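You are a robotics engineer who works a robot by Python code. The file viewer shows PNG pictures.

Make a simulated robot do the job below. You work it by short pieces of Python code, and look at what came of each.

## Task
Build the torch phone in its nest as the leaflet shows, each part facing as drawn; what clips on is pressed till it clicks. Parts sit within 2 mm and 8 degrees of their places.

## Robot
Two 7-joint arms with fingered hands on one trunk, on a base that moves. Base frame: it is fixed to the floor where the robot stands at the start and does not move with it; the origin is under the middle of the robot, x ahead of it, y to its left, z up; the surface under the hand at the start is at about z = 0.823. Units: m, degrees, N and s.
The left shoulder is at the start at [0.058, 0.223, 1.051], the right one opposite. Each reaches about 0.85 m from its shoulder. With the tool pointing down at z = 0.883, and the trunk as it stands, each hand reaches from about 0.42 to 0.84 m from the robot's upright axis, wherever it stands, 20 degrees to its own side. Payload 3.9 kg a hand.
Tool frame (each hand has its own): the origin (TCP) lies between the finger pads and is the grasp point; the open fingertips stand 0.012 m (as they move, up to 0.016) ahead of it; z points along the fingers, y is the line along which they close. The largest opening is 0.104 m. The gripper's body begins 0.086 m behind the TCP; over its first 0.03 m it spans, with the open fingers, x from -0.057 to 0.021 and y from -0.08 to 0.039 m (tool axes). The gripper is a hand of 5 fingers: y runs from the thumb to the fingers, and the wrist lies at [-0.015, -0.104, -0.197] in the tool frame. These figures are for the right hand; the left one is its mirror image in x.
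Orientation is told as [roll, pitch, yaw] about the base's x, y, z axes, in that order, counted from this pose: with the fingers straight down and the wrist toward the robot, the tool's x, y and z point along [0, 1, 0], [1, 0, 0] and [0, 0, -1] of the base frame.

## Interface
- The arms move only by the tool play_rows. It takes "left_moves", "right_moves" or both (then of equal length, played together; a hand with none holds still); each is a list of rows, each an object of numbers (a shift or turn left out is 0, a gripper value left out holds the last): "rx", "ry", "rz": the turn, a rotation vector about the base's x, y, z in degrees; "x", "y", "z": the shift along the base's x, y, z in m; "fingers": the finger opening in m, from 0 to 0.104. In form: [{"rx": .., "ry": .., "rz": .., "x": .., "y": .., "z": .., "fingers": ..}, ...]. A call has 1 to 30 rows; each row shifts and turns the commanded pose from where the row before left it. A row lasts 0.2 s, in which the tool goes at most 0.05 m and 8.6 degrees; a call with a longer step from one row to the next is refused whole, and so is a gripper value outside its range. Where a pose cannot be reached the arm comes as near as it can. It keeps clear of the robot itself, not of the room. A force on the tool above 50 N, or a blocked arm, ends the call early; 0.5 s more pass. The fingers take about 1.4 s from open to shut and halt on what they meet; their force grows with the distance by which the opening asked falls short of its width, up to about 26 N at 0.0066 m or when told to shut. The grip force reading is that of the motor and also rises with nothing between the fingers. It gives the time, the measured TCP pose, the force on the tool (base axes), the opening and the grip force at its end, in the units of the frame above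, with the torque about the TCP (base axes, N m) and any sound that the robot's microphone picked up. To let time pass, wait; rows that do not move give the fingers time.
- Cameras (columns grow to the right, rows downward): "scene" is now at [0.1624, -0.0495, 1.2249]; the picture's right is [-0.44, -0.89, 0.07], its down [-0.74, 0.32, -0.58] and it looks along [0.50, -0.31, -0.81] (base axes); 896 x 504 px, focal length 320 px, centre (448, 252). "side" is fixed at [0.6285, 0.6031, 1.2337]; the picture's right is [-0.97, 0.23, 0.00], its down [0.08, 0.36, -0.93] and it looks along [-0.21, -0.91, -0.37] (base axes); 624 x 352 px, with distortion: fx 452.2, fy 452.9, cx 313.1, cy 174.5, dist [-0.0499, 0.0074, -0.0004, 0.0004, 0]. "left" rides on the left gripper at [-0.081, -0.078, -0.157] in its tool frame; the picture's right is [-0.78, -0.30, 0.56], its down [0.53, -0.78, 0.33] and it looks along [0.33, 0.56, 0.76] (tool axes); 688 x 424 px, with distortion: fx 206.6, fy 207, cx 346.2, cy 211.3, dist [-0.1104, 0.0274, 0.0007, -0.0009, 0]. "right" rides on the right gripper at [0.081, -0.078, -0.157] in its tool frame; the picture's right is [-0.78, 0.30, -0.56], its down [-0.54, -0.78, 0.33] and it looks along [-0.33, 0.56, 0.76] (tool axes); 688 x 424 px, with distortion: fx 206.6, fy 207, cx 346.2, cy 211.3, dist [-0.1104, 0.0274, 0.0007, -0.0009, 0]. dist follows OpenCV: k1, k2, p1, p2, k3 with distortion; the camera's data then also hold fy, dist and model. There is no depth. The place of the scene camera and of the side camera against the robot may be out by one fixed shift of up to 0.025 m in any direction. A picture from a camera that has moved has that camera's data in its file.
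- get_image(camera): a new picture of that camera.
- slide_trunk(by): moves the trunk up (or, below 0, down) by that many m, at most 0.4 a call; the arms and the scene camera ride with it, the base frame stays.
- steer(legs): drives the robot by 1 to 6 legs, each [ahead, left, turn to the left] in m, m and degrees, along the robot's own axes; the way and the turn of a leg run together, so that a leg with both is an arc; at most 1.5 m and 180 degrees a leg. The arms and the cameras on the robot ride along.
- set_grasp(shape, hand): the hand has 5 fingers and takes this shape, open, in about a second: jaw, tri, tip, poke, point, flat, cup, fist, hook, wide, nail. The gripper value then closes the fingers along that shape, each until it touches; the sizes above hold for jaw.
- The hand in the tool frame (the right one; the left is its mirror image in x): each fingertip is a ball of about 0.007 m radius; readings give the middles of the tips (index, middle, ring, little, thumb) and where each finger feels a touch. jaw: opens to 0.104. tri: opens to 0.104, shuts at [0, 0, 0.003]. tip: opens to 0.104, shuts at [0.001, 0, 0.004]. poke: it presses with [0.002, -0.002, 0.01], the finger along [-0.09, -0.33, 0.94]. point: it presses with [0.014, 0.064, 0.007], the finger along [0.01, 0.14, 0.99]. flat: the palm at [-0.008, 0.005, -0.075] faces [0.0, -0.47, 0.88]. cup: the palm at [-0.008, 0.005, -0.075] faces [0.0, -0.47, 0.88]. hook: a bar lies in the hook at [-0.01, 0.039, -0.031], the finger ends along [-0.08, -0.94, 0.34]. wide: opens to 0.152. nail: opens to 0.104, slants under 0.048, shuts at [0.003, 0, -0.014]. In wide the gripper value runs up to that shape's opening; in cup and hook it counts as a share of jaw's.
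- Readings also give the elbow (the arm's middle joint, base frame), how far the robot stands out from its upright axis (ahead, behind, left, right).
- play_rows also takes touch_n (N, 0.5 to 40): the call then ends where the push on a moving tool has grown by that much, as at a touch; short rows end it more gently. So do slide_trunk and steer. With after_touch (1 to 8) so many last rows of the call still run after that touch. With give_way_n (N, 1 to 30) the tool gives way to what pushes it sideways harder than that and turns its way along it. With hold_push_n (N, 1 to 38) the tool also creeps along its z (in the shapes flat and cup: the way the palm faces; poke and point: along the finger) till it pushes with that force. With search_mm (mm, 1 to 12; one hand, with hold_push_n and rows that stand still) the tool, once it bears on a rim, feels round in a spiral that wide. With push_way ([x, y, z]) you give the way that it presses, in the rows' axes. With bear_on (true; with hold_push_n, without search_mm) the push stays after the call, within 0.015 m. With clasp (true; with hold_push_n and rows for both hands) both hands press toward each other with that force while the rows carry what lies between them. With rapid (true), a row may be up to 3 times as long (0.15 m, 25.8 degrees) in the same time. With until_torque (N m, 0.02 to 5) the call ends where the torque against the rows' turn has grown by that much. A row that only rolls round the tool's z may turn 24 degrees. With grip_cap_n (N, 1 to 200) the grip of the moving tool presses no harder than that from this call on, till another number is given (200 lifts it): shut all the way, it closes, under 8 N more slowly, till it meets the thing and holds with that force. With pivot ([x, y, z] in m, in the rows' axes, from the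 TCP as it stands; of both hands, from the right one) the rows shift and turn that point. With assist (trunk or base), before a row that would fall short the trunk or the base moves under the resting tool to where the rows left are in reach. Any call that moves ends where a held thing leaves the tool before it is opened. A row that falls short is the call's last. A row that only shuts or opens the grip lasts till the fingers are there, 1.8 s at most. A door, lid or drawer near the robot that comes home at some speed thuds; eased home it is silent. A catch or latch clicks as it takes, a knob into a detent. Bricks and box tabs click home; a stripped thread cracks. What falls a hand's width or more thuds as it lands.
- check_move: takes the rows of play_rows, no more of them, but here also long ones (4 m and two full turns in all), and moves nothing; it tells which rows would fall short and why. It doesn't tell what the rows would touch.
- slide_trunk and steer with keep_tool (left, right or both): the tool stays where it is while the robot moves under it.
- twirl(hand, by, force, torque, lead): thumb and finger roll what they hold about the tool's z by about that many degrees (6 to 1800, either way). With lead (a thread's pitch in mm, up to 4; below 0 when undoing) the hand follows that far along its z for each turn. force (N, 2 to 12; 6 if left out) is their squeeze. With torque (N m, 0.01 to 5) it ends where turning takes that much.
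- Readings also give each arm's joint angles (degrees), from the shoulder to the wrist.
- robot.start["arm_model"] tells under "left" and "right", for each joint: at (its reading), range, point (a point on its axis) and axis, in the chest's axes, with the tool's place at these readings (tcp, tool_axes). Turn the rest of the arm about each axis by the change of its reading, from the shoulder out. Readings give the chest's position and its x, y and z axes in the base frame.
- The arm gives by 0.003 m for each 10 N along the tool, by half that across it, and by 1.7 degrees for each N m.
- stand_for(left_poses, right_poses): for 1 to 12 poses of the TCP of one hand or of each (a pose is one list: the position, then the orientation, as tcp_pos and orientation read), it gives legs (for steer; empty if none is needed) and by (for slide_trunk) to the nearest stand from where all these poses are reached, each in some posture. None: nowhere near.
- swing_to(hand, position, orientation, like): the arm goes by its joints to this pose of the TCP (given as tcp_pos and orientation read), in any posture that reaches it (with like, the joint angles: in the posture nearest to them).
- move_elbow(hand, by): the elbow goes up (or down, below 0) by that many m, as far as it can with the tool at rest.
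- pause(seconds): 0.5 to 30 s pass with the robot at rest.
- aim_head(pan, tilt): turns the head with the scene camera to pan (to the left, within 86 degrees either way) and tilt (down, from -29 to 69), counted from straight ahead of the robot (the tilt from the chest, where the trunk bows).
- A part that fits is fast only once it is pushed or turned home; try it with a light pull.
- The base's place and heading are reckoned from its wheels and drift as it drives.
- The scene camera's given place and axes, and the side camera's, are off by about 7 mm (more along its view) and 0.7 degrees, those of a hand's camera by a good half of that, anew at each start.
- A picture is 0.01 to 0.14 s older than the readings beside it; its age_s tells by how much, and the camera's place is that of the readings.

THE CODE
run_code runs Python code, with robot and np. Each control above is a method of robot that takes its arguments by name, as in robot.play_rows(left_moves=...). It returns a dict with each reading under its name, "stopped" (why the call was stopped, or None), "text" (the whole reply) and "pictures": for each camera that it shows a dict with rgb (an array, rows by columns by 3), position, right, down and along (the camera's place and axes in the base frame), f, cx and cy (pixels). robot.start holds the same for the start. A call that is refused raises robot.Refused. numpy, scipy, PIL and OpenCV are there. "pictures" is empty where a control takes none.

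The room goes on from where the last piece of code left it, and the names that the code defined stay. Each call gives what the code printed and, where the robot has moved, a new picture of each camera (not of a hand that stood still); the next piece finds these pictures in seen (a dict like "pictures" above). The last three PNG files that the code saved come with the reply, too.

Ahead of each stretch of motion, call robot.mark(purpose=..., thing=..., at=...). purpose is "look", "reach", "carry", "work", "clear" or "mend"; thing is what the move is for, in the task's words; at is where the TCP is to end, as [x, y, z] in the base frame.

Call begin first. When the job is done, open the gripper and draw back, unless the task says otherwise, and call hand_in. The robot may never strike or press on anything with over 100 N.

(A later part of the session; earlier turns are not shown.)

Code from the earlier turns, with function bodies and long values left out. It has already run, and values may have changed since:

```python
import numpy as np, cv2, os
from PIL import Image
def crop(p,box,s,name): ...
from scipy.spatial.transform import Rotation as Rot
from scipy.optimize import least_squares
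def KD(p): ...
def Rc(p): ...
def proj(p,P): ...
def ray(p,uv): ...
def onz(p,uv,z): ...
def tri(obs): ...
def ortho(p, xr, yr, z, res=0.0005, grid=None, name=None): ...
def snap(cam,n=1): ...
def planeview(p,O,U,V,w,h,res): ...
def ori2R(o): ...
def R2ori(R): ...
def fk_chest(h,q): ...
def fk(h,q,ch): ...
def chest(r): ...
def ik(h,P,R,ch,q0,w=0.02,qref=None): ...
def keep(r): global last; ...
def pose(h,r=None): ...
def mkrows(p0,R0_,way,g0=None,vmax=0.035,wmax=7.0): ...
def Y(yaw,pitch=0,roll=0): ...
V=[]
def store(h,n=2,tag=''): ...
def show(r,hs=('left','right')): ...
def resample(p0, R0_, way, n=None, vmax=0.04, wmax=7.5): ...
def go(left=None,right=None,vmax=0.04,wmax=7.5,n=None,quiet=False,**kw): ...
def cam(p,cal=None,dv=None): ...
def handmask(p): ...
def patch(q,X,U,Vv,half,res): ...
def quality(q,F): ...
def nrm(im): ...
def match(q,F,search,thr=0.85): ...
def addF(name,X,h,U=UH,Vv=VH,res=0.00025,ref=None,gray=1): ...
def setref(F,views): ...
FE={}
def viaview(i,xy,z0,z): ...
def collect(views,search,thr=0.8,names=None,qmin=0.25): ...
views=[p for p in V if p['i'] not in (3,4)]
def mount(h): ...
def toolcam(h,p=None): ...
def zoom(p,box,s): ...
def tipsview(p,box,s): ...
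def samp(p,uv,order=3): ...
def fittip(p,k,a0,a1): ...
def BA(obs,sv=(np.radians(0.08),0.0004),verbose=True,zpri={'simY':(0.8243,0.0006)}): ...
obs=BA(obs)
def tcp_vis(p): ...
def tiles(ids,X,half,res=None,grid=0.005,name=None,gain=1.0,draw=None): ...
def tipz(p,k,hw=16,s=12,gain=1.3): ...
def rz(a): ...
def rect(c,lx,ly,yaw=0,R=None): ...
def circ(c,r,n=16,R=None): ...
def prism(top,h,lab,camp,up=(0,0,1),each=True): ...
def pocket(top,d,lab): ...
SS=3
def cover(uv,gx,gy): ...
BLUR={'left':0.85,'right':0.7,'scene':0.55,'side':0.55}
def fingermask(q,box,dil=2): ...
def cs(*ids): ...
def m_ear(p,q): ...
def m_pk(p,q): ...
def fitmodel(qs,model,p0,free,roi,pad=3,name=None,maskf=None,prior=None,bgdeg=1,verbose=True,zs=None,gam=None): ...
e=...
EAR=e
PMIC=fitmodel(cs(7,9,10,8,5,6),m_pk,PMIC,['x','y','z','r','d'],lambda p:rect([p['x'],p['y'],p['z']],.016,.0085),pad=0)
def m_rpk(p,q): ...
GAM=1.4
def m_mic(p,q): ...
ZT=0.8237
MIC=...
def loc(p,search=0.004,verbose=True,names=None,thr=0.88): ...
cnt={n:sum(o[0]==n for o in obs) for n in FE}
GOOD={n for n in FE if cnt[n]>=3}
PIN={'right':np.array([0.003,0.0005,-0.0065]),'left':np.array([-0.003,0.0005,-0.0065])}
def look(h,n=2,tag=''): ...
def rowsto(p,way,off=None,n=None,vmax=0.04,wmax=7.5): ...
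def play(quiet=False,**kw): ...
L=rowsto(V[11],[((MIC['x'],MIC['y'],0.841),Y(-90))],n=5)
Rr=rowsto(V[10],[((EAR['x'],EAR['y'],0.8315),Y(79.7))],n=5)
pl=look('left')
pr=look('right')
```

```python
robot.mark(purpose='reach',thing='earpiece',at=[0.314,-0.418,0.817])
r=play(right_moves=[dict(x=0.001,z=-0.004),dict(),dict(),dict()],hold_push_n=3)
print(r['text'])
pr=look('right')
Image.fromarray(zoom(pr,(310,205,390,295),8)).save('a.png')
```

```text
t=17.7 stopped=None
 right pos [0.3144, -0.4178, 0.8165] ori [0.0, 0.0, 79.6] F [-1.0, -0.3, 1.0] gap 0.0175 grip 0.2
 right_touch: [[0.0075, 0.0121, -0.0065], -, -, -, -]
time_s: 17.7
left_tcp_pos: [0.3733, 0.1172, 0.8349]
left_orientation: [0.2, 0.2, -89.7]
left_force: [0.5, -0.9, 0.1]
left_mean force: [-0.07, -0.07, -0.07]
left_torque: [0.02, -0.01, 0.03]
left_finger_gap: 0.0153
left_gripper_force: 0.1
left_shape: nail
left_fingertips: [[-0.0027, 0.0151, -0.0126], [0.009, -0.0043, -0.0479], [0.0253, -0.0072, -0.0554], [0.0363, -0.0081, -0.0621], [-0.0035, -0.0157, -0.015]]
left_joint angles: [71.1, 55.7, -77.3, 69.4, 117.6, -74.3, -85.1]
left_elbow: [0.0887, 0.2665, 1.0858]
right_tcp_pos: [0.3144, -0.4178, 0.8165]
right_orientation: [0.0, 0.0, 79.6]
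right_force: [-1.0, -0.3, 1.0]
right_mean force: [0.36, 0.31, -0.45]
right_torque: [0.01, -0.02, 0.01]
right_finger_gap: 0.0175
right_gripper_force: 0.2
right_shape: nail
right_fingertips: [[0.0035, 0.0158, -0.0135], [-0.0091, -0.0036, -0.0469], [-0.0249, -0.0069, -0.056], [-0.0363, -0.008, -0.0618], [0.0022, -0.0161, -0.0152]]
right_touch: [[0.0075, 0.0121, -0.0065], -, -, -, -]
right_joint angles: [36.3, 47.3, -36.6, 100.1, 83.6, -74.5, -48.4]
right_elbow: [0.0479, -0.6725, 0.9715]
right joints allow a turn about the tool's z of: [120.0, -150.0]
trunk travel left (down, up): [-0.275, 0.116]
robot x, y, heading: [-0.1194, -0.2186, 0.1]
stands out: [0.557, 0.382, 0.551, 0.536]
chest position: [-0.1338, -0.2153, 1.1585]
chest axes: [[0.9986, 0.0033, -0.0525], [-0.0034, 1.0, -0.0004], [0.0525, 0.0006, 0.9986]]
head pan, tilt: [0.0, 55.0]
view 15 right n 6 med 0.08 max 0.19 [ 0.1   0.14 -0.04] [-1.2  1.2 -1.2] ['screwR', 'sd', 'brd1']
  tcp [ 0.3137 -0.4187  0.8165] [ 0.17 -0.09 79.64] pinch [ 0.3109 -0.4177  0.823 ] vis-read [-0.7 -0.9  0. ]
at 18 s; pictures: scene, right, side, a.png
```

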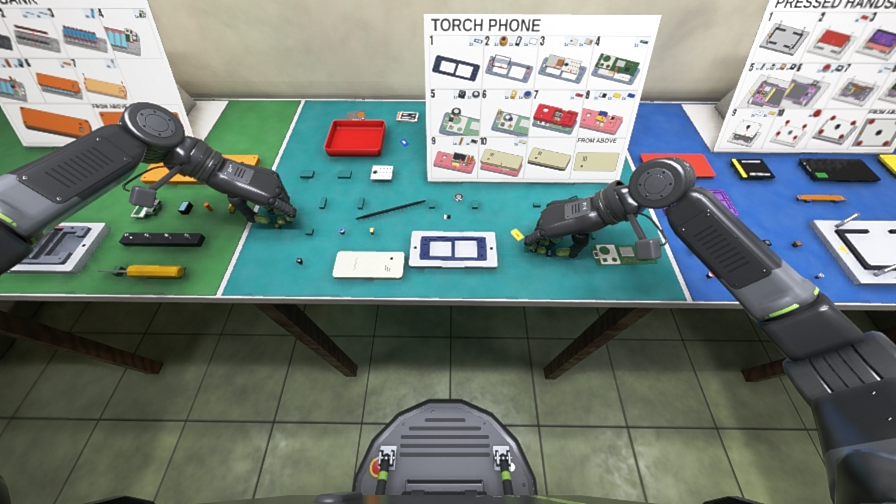

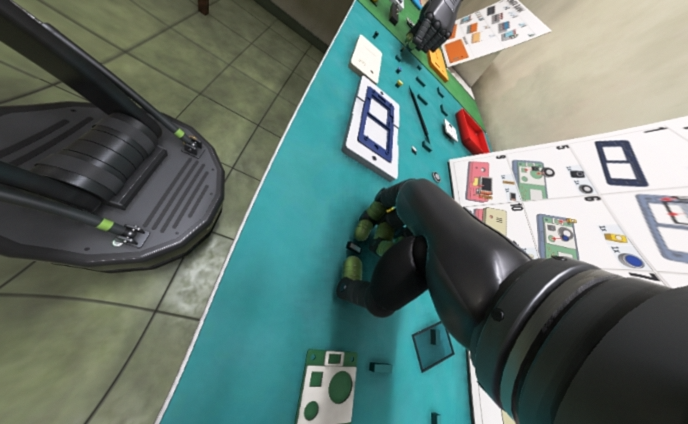

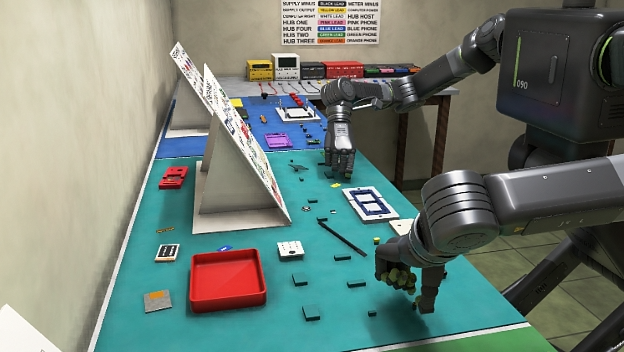

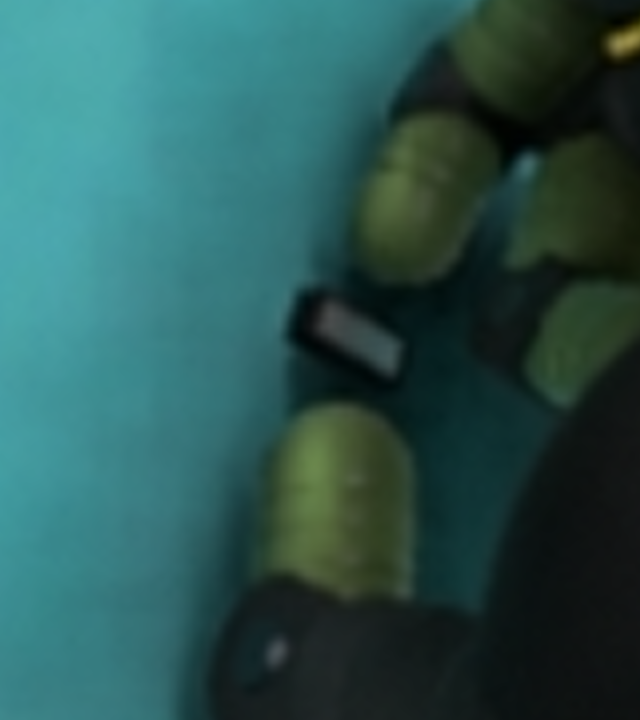

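```python
def show(r,hs=('left','right')):
    s='t=%.1f stopped=%s'%(r['time_s'],r['stopped'])
    for h in hs:
        s+='\n %s pos %s ori %s F %s meanF %s gap %s grip %s'%(h,r[h+'_tcp_pos'],r[h+'_orientation'],r[h+'_force'],r.get(h+'_mean force'),r[h+'_finger_gap'],r[h+'_gripper_force'])
        T=r[h+'_fingertips']; s+='\n   tips %s %s touch %s'%(T[0],T[4],r.get(h+'_touch'))
    known=('time_s','left','right','trunk','robot x','stands','chest','head')
    print(s,*[l for l in r['text'].split('\n') if not l.startswith(known)],sep='\n ')
r=play(right_moves=[dict(),dict(),dict(fingers=0.0),dict()],hold_push_n=3,grip_cap_n=5)
pr=look('right')
Image.fromarray(zoom(pr,(320,215,390,285),10)).save('a.png')
```

```text
t=19.1 stopped=None
 right pos [0.3139, -0.4181, 0.8159] ori [0.0, -0.3, 79.6] F [0.2, 2.4, 3.2] meanF [0.29, 1.09, 2.44] gap 0.0045 grip 0.5
   tips [0.0038, 0.0078, -0.0128] [0.0023, -0.0106, -0.0148] touch [[0.0054, 0.0083, -0.0067], None, None, None, [0.0018, -0.0051, -0.0109]]
view 16 right n 6 med 0.10 max 0.28 [0.17 0.12 0.04] [-2.1  1.   0.3] ['screwR', 'sd', 'brd1']
  tcp [ 0.314  -0.4178  0.816 ] [ 0.13 -0.23 79.66] pinch [ 0.3111 -0.4168  0.8225] vis-read [0.1 0.3 0.1]
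at 19 s; pictures: scene, right, side, a.png
```

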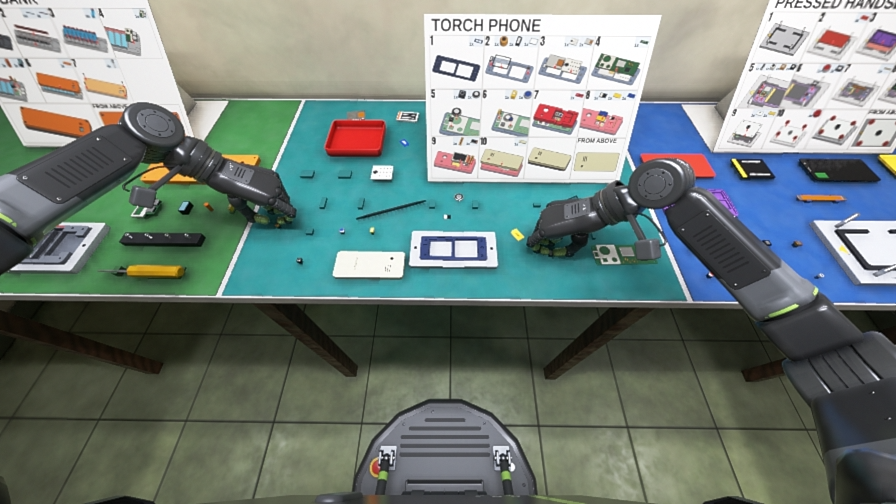

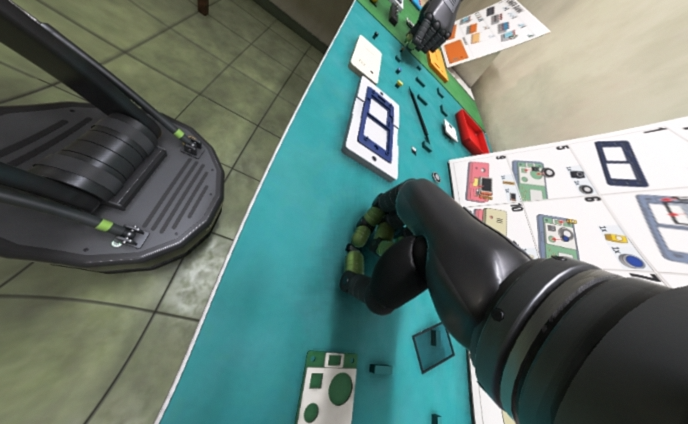

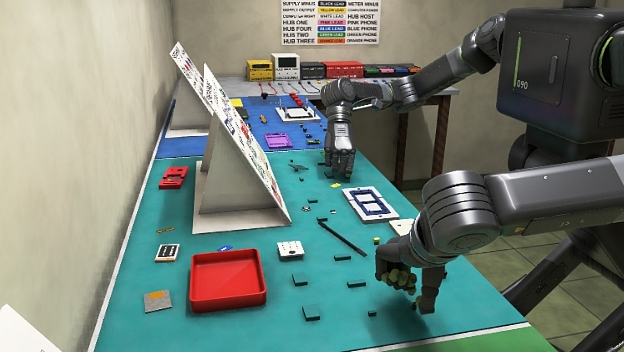

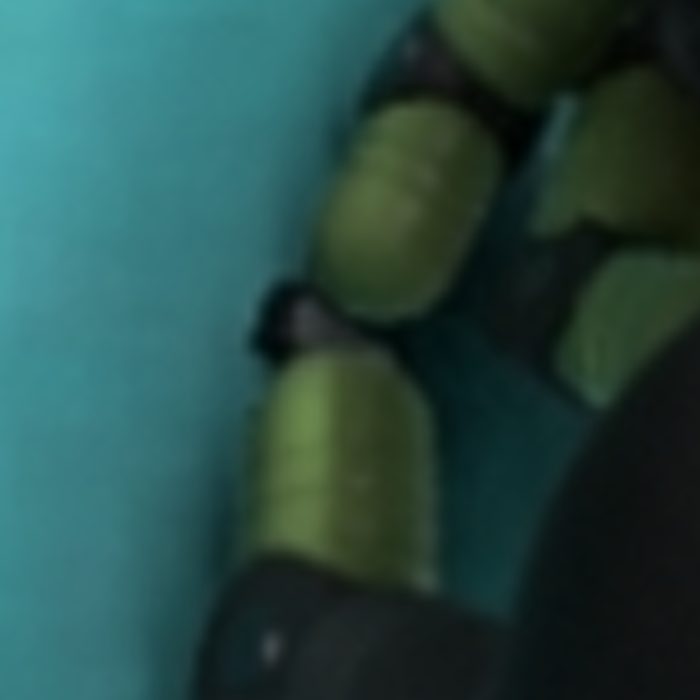

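```python
r=play(right_moves=[dict(),dict(),dict()])
pr=look('right')
Image.fromarray(zoom(pr,(320,215,390,285),10)).save('a.png')
```

```text
t=20.2 stopped=None
 right pos [0.3146, -0.4167, 0.8153] ori [0.0, -0.2, 79.5] F [0.6, 0.5, 3.3] meanF [0.72, 1.16, 3.15] gap 0.0031 grip 4.9
   tips [0.0033, 0.0071, -0.0139] [0.0034, -0.0108, -0.015] touch [[0.0032, 0.0051, -0.0073], None, None, None, [-0.0002, -0.005, -0.0078]]
view 17 right n 6 med 0.10 max 0.18 [0.19 0.12 0.03] [-2.1  1.   0.5] ['screwR', 'sd', 'brd1']
  tcp [ 0.3142 -0.4178  0.8156] [ 0.15 -0.19 79.62] pinch [ 0.3114 -0.4167  0.8221] vis-read [-0.4 -1.1  0.3]
at 20 s; pictures: scene, side, a.png
```

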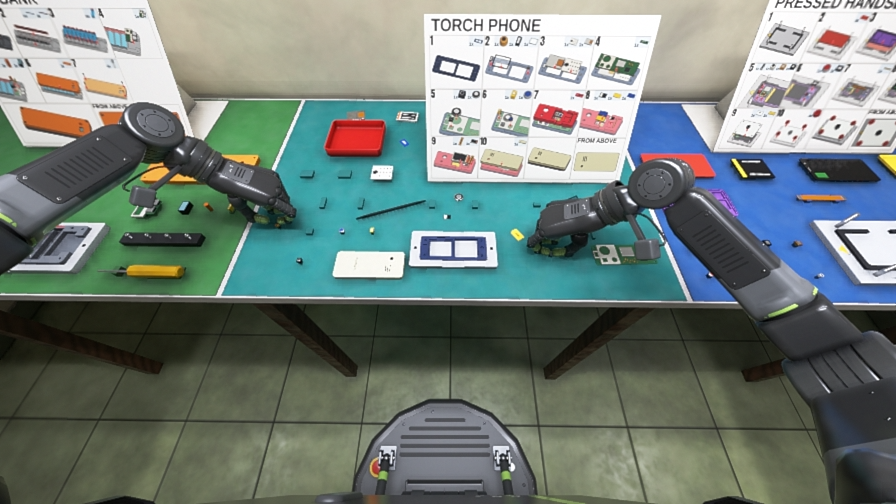

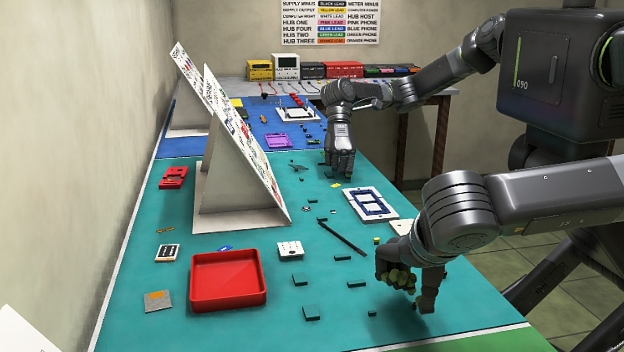

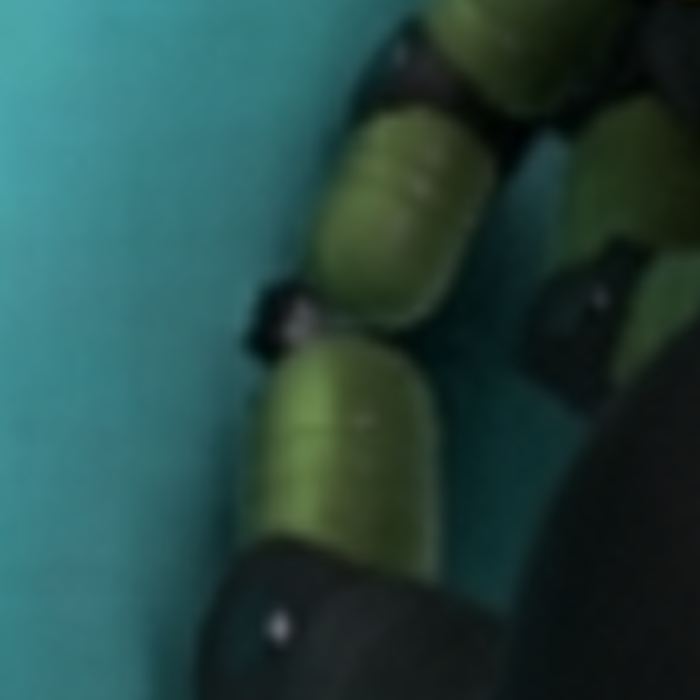

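```python
roi_mic=lambda p:np.vstack([circ([p['x'],p['y'],p['z']],.003),circ([p['x'],p['y'],ZT],.003)])
m13=fitmodel(cs(13),m_mic,MIC,['x','y'],roi_mic,pad=1)
m13b=fitmodel(cs(13,11,9),m_mic,MIC,['x','y','z','r','r2','h'],roi_mic,pad=1,prior={'r':(.003,.0003),'r2':(.0017,.0003),'h':(.004,.0005)},name='b.png')
PIN={'right':np.array([0.003,0.0,-0.007]),'left':np.array([-0.003,0.0,-0.007])}
robot.mark(purpose='reach',thing='microphone',at=[0.373,0.114,0.825])
L=rowsto(V[13],[((m13['x'],m13['y'],0.8323),Y(-90))],n=4); print(L[0])
r=play(left_moves=L,right_moves=[dict(z=0.008)]*4)
pl=look('left');pr=look('right')
m=fitmodel([cam(pl)],m_mic,MIC,['x','y'],roi_mic,pad=1,maskf=fingermask)
Image.fromarray(np.hstack([zoom(pl,(305,215,375,285),10),zoom(pr,(320,215,390,285),10)])).save('a.png')
```

```text
x=370.65(0.14) y=114.20(0.14) rms 5.4
x=370.33(0.09) y=114.35(0.07) z=834.13(0.21) r=2.37(0.10) r2=2.16(0.16) h=2.15(0.43) rms 6.1
{'x': -7.943583709507651e-05, 'y': -0.00020098452870102868, 'z': -0.0025366278513023754, 'rx': -0.021223993191521424, 'ry': 0.07729160795167608, 'rz': -0.11595381978549556}
t=21.7 stopped=None
 left pos [0.372, 0.1156, 0.8245] ori [0.1, 0.2, -90.3] F [0.3, -0.2, -0.5] meanF None gap 0.0153 grip 0.0
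   tips [-0.0027, 0.0151, -0.0126] [-0.0035, -0.0157, -0.015] touch None
 right pos [0.3137, -0.4197, 0.8473] ori [0.0, 0.0, 79.6] F [-0.5, -0.2, 0.6] meanF None gap 0.0021 grip 5.1
   tips [0.0043, 0.0065, -0.0143] [0.0034, -0.0108, -0.015] touch [[-0.0006, 0.0019, -0.0096], None, None, None, [-0.0004, -0.0053, -0.0079]]
view 18 left n 6 med 0.06 max 0.15 [-0.02 -0.   -0.18] [-0.6 -0.9  0.3] ['covhole', 'led']
  tcp [0.3741 0.1143 0.8249] [  0.1    0.22 -90.24] pinch [0.371  0.1143 0.8319] vis-read [ 2.1 -1.3  0.4]
view 19 right n 10 med 0.12 max 0.28 [-0.03  0.07 -0.01] [-0.4  1.1  0.1] ['screwL', 'screwR', 'covhole', 'sd', 'brd1', 'brd2']
  tcp [ 0.3138 -0.4188  0.8465] [ 1.200e-01 -3.000e-02  7.963e+01] pinch [ 0.3108 -0.4183  0.8535] vis-read [ 0.1  0.9 -0.8]
x=370.42(0.15) y=115.07(0.15) rms 3.8
at 22 s; pictures: scene, right, left, side, b.png, a.png
```

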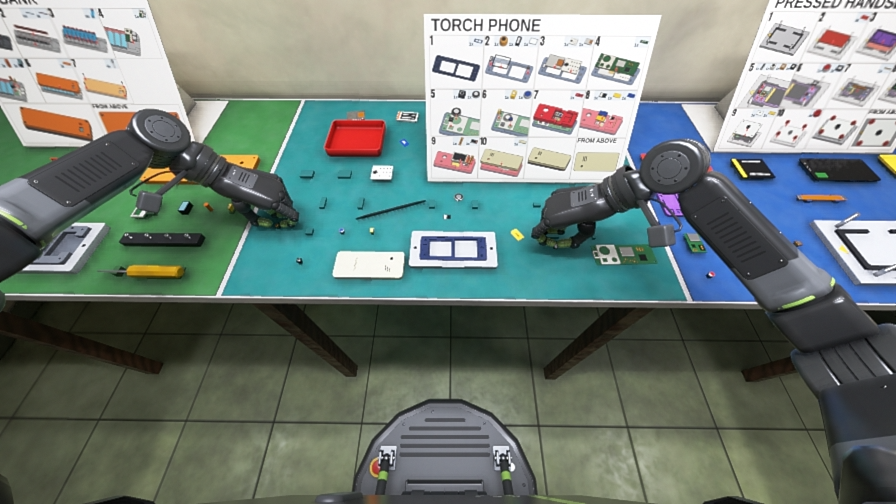

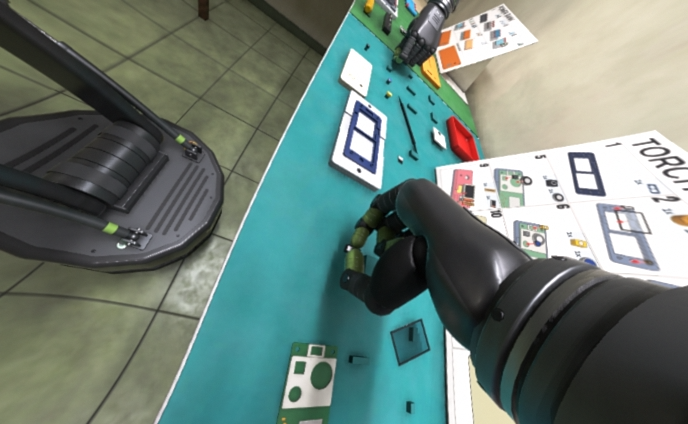

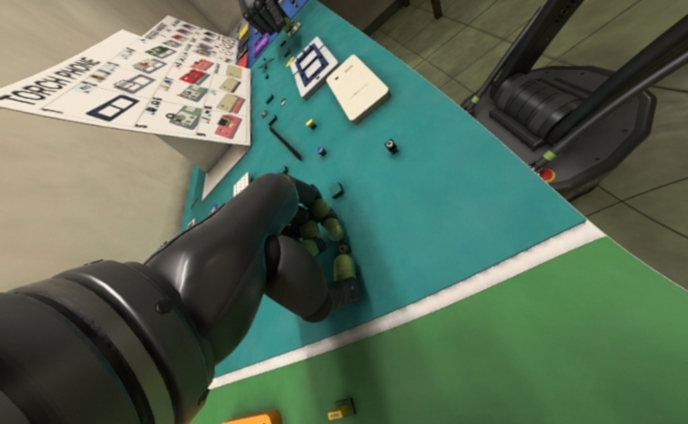

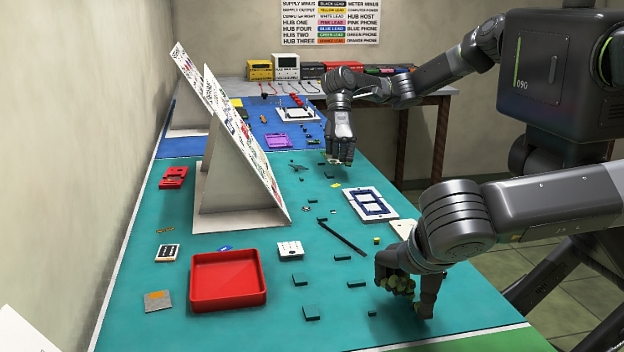

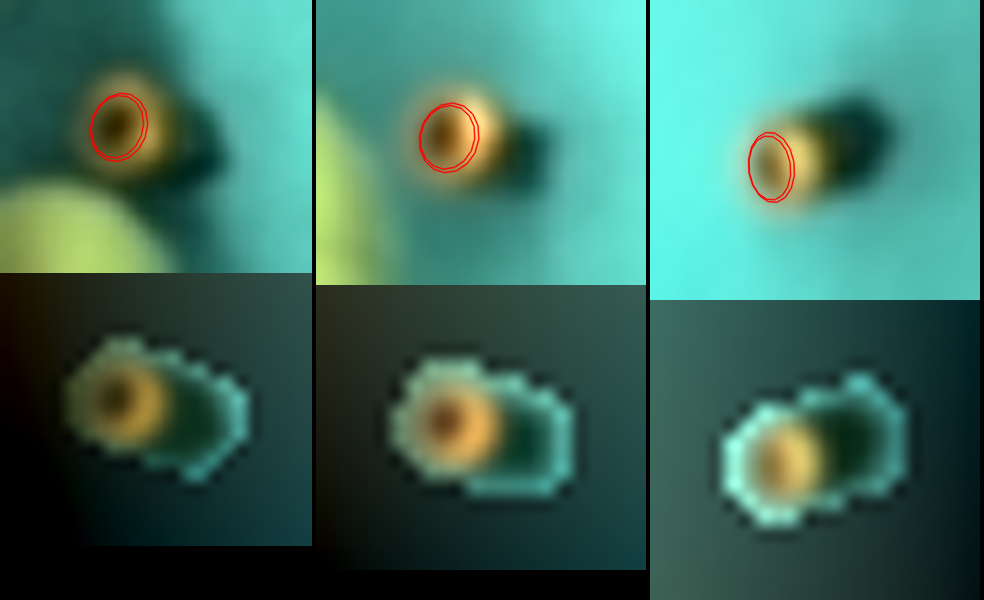

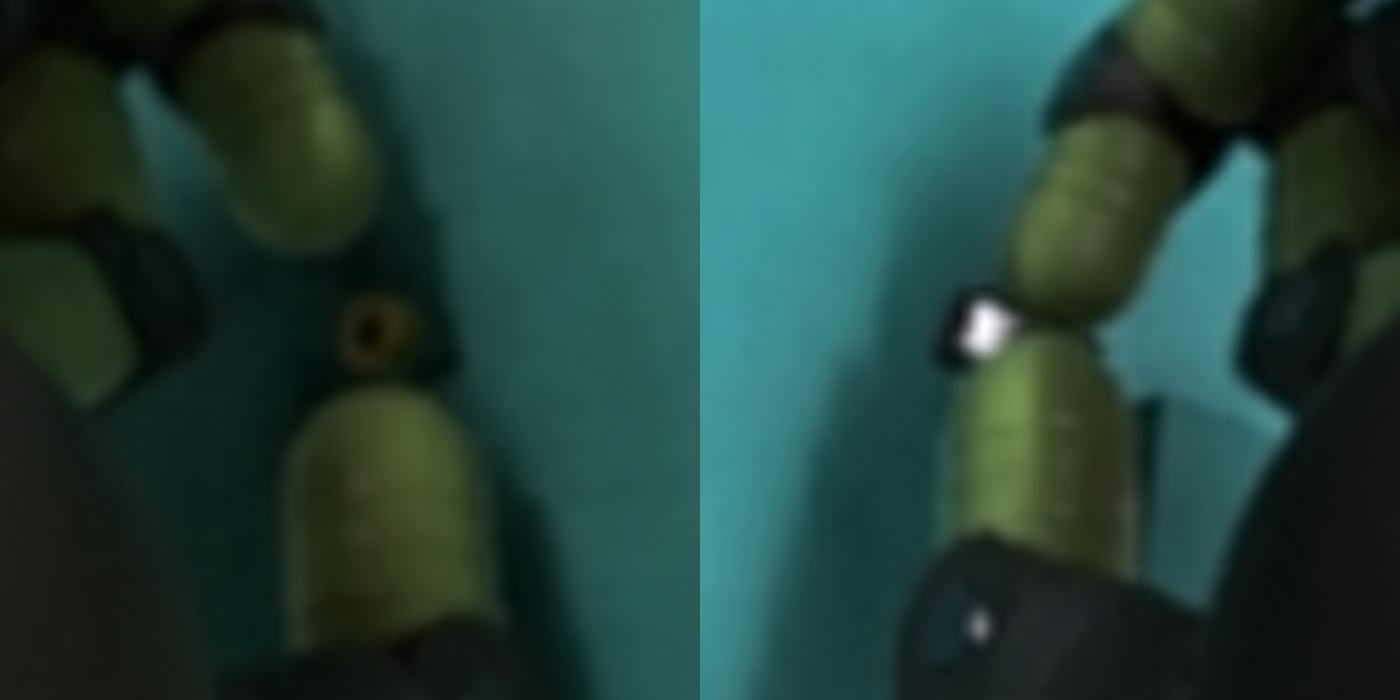

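```python
ps=look('scene',4); s2=snap('side',4); s2['cam']='side'
def Rp(p): return Rot.from_euler('xyz',[p.get('tiltx',0),p.get('tilty',0),p.get('yaw',0)],degrees=True).as_matrix()
def m_ear6(p,q):
    c=np.array([p['x'],p['y'],p['z']]); R=Rp(p); up=R[:,2]
    return prism(rect(c,p['lx'],p['ly'],R=R),p['h'],'b',q['position'],up,each=False)[:1]+[('bs',rect(c,p['lx'],p['ly'],R=R),None),('g',rect(c+up*.0002,p['gx'],p['gy'],R=R),None)]
EAR.update(lx=.0144,ly=.0069,h=.0039,gx=.0113,gy=.0043)
def overlay(q,layers,box,s,gain=1.3):
    a=np.clip(zoom(q,box,s)*gain,0,255).astype(np.uint8).copy()
    for lab,poly,clip in layers:
        u=(proj(q,poly)-box[:2])*s
        if len(poly)>4 and lab.endswith('s'): u=cv2.convexHull(u.astype(np.float32))[:,0]
        cv2.polylines(a,[np.round(u*16).astype(np.int32)],True,(255,0,0),1,cv2.LINE_AA,4)
    return a
ims=[]
for i in (15,16,17,19):
    t,R=tcp_vis(V[i]); e=dict(EAR)
    if i==19: e['z']+=t[2]-tcp_vis(V[17])[0][2]-0.0007; e['y']+=-0.001
    ims.append(overlay(cam(V[i]),m_ear6(e,cam(V[i])),(340,235,368,263),14,1.6))
Image.fromarray(np.hstack(ims)).save('a.png')
c=proj(cam(ps),np.array([e['x'],e['y'],e['z']]))
Image.fromarray(np.hstack([overlay(cam(ps),m_ear6(e,cam(ps)),(c[0]-20,c[1]-20,c[0]+20.01,c[1]+20.01),16,1.5),zoom(s2,(320,140,360,180),16)])).save('b.png')
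```

```text
view 20 scene n 31 med 0.08 max 0.23 [-0.02  0.01 -0.01] [ 0.1  0.3 -0.2] ['screwL', 'screwR', 'covhole', 'covtext', 'simY', 'sd', 'brd1', 'brd2', 'brd3', 'brd4', 'spudL', 'led']
at 22 s; pictures: a.png, b.png
```

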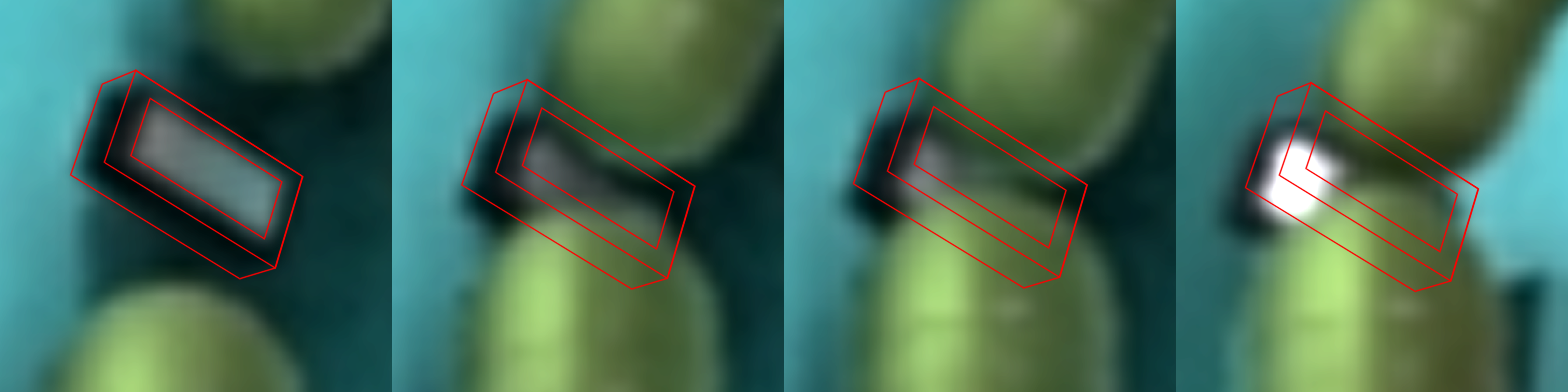

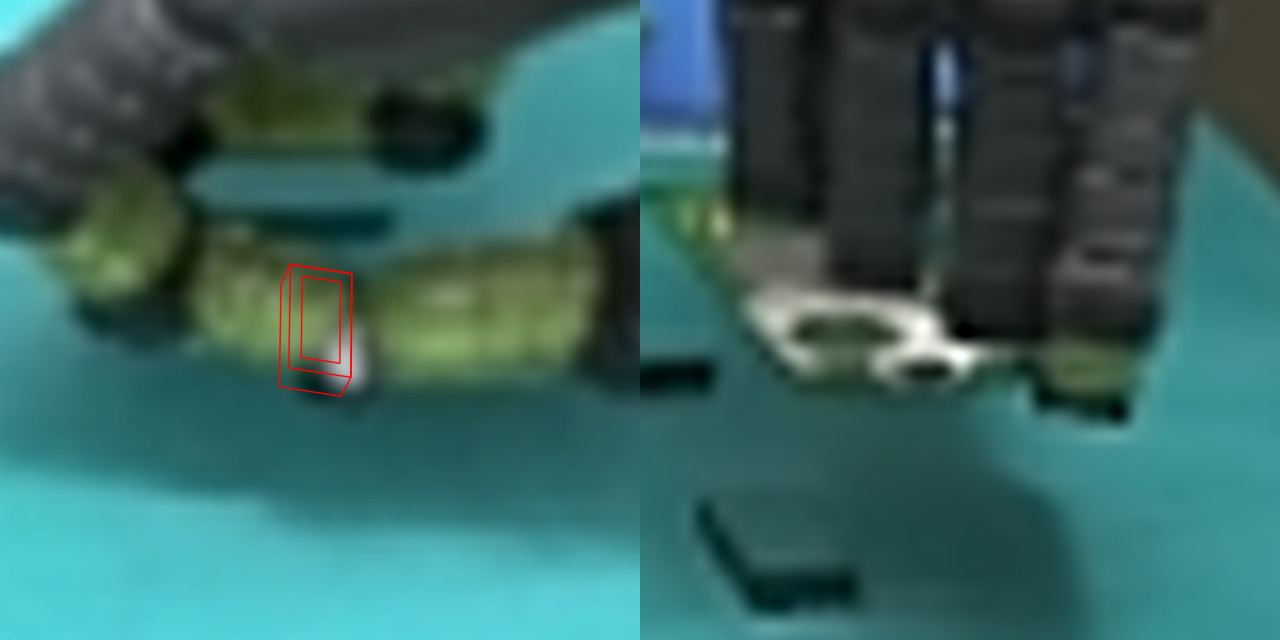

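```python
def fingermask(q,box,dil=1):
    x0,y0,x1,y1=box; im=q['rgbf'][y0:y1,x0:x1]; R,G,B=im[...,0],im[...,1],im[...,2]
    m=((G>1.22*B)&(G>1.02*R)&(R>0.85*B)).astype(np.uint8)
    m=cv2.morphologyEx(m,cv2.MORPH_OPEN,np.ones((2,2),np.uint8),anchor=(0,0)) if False else m
    return cv2.dilate(m,cv2.getStructuringElement(cv2.MORPH_ELLIPSE,(2*dil+1,2*dil+1)))>0
def intool(p,c,R=None):
    t,Rt=tcp_vis(p); return np.round(Rt.T@(np.array(c)-t)*1e3,2)
e0=dict(e); e0.update(y=e['y']-0.002,tiltx=15.,tilty=0.,blur=1.)
roi_e=lambda p:rect([p['x'],p['y'],p['z']-.002],.019,.013,p['yaw'])
e1=fitmodel(cs(19,20),m_ear6,e0,['x','y','z','tiltx','yaw'],roi_e,pad=1,maskf=fingermask,name='a.png',prior={'yaw':(-10,5),'x':(.3108,.0005),'z':(e['z'],.001)})
print(intool(V[19],[e1['x'],e1['y'],e1['z']]), intool(V[19],np.array([e1['x'],e1['y'],e1['z']])-Rp(e1)[:,2]*.002))
for i in (15,16,17):
    e2=fitmodel(cs(i),m_ear6,dict(EAR,tiltx=0.,tilty=0.),['x','y','yaw'],roi_e,pad=1,maskf=fingermask,prior={'yaw':(-10,5)}); print(intool(V[i],[e2['x'],e2['y'],e2['z']]))
```

```text
x=308.88(0.52) y=-421.06(0.62) z=857.22(0.77) tiltx=4.64(7.78) yaw=-18.15(8.64) rms 15.6
[  4.42  -3.08 -10.74] [ 4.39 -2.92 -8.75]
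x=311.44(0.15) y=-417.01(0.11) yaw=-9.35(1.86) rms 11.7
[  2.59   1.3  -11.47]
x=310.82(0.13) y=-419.14(0.21) yaw=-14.34(2.60) rms 7.4
[  2.91  -1.83 -12.01]
x=310.22(0.12) y=-419.52(0.22) yaw=-15.37(2.59) rms 6.3
[  3.66  -2.42 -12.36]
at 22 s; pictures: a.png
```

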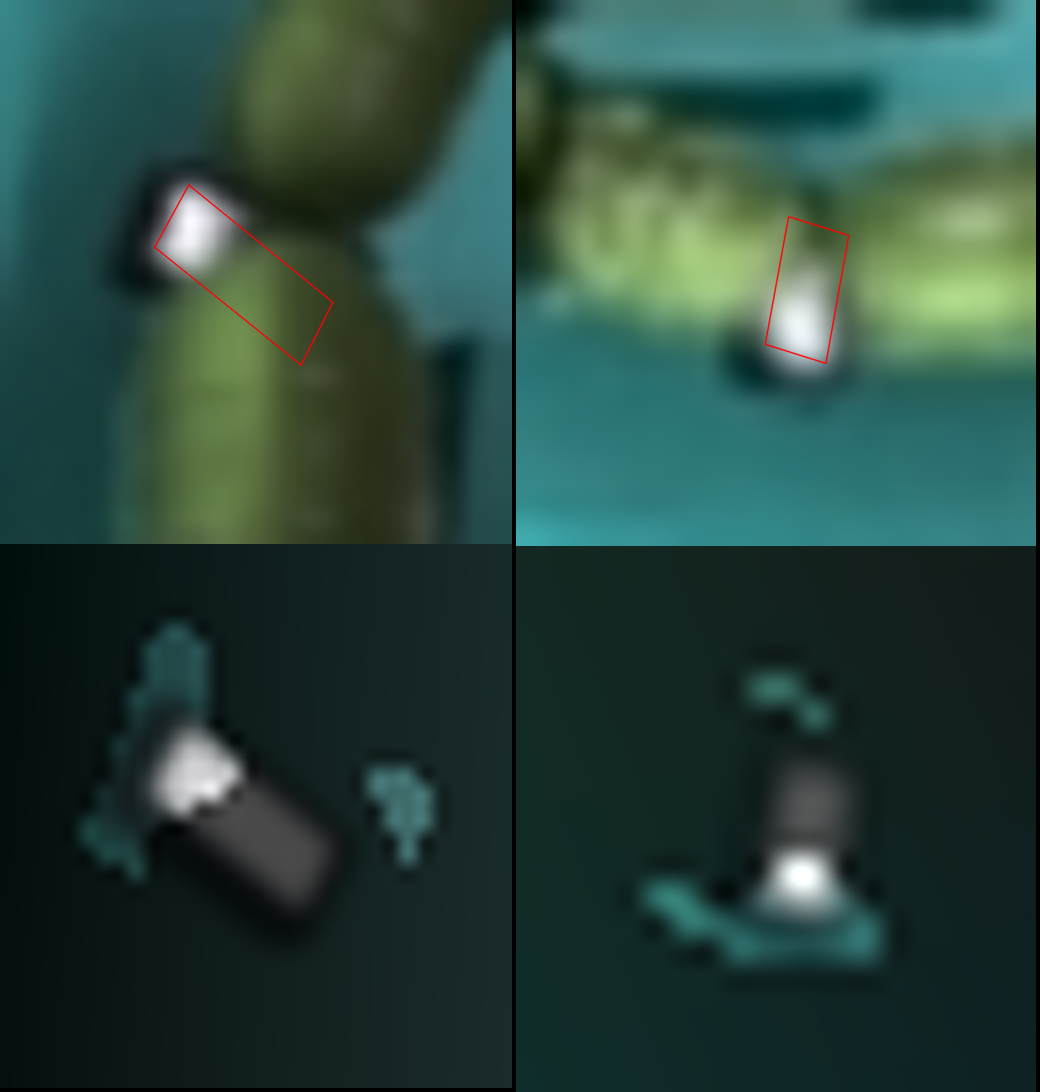

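```python
def m_box(p,q): return prism(rect([p['x'],p['y'],p['z']],p['lx'],p['ly'],p['yaw']),p['z']-p['zb'],'b',q['position'])
roi_box=lambda p:np.vstack([rect([p['x'],p['y'],p['z']],p['lx'],p['ly'],p['yaw']),rect([p['x'],p['y'],p['zb']],p['lx'],p['ly'],p['yaw'])])
b1=fitmodel(cs(11,13,18,7,12),m_box,dict(x=.357,y=.047,z=.8315,zb=.8237,lx=.012,ly=.012,yaw=0,blur=1.),['x','y','z','zb','lx','ly'],roi_box,pad=4,name='a.png',bgdeg=2)
b2=fitmodel(cs(8,7,6,5,12),m_box,dict(x=.353,y=-.428,z=.8315,zb=.8237,lx=.017,ly=.032,yaw=0,blur=1.),['x','y','z','zb','lx','ly'],roi_box,pad=4,name='b.png',bgdeg=2)
def m_mic2(p,q):
    c=np.array([p['x'],p['y'],p['z']]); h=p['z']-p['zr']
    return prism(rect([p['x'],p['y'],p['zr']],p['w'],p['w'],0),p['zr']-ZT,'r',q['position'],each=False)[:1]+[('b',np.vstack([circ(c,p['r']),circ(c-[0,0,h],p['r'])]),None),('g',circ(c+[0,0,.0002],p['r2']),None)]
mm=fitmodel(cs(13,11,9,7,12),m_mic2,dict(x=.3702,y=.1142,z=.8345,zr=.8315,r=.0029,r2=.0016,w=.0045,blur=1.),['x','y','z','zr','r','w'],roi_mic,pad=1,name='c.png',maskf=None)
```

```text
x=359.67(0.04) y=49.33(0.03) z=829.65(0.06) zb=822.88(0.07) lx=12.48(0.07) ly=12.51(0.08) rms 3.2
x=354.72(0.16) y=-424.65(0.08) z=830.51(0.18) zb=824.01(0.21) lx=17.58(0.26) ly=33.58(0.18) rms 8.4
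x=370.26(0.08) y=114.21(0.08) z=834.40(0.20) zr=831.78(0.23) r=2.24(0.11) w=4.46(0.15) rms 6.8
at 22 s; pictures: a.png, b.png, c.png
```

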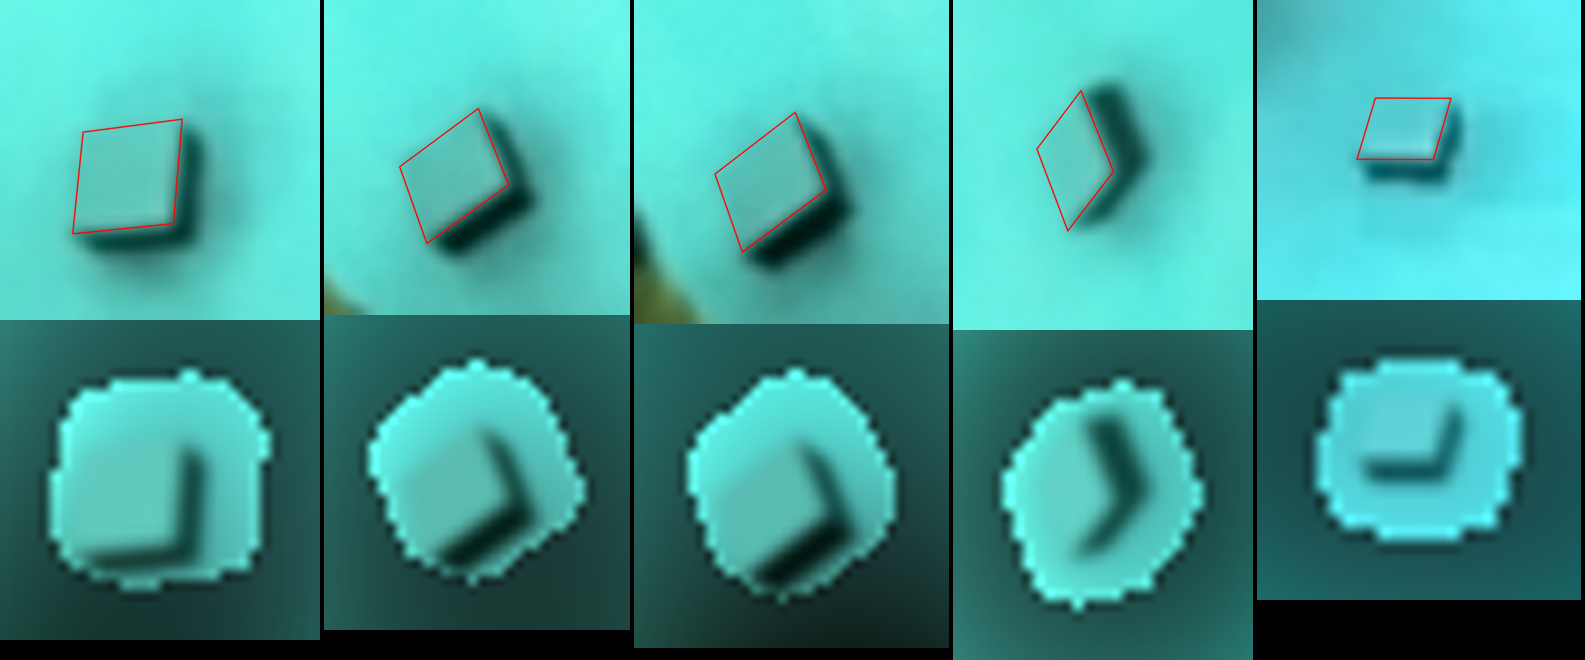

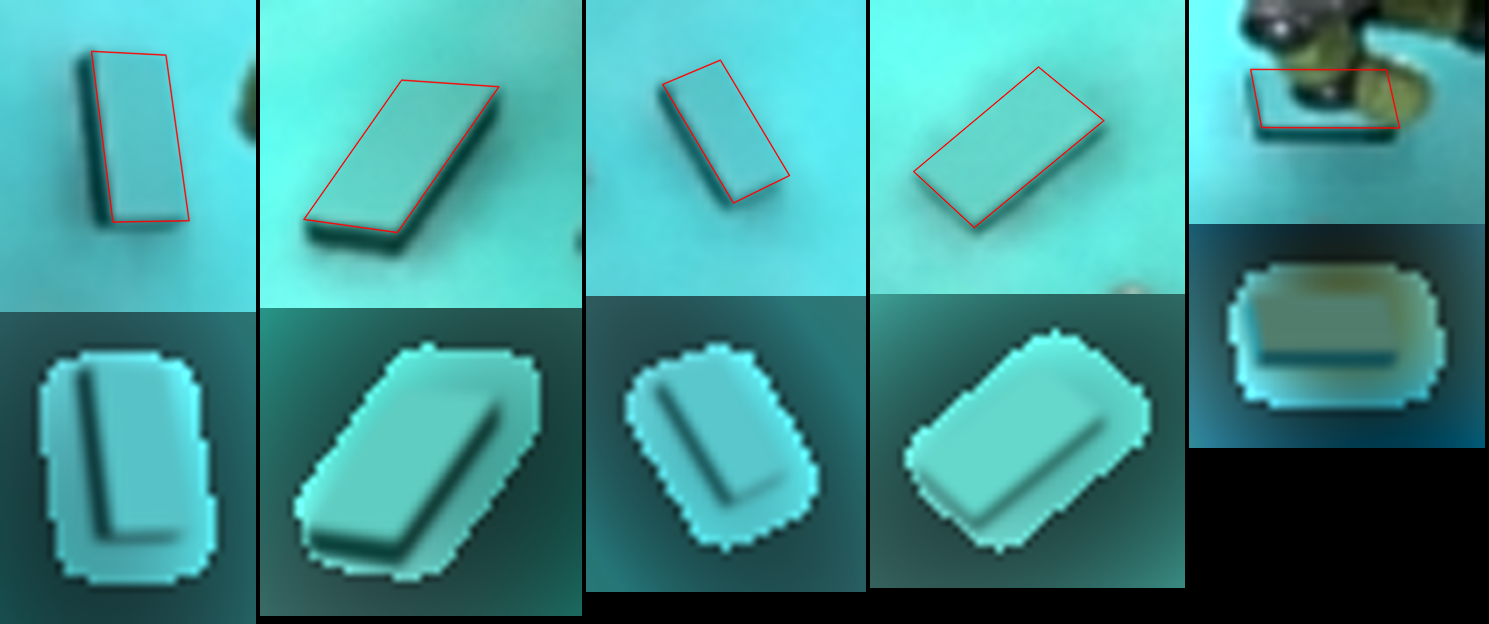

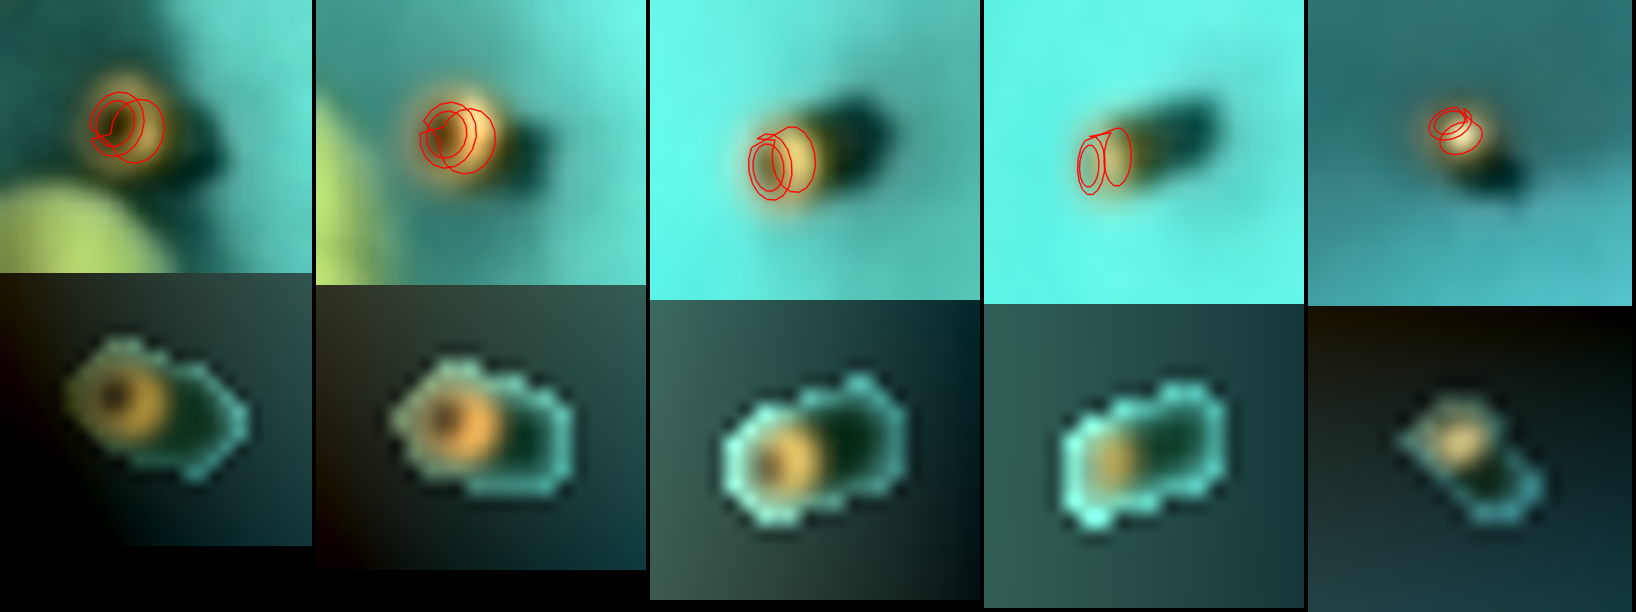

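```python
r=play(left_moves=[dict(fingers=0.0),dict(),dict(),dict()],grip_cap_n=3)
pl=look('left',3); ps=look('scene',3)
c=proj(cam(ps),np.array([.3703,.1143,.834]))
Image.fromarray(np.hstack([zoom(pl,(315,220,375,280),11),zoom(ps,(c[0]-20,c[1]-20,c[0]+20.01,c[1]+20.01),16.5)[:660]])).save('a.png')
```

```text
t=23.4 stopped=None
 left pos [0.3723, 0.115, 0.8239] ori [0.1, 0.2, -90.3] F [-0.4, -0.2, 0.5] meanF [0.07, -0.23, 0.75] gap 0.0006 grip 3.0
   tips [-0.0047, 0.0053, -0.0123] [-0.0012, -0.0105, -0.0153] touch [[-0.0026, -0.0002, -0.0068], None, None, None, [-0.0036, -0.0064, -0.0089]]
view 21 left n 6 med 0.05 max 0.12 [-0.04 -0.02 -0.18] [-0.6 -0.8  0.2] ['covhole', 'led']
  tcp [0.3742 0.1144 0.8254] [  0.15   0.21 -90.22] pinch [0.3712 0.1144 0.8324] vis-read [ 1.9 -0.6  1.5]
view 22 scene n 31 med 0.08 max 0.24 [-0.02  0.01 -0.01] [ 0.1  0.3 -0.1] ['screwL', 'screwR', 'covhole', 'covtext', 'simY', 'sd', 'brd1', 'brd2', 'brd3', 'brd4', 'spudL', 'led']
at 23 s; pictures: scene, left, side, a.png
```

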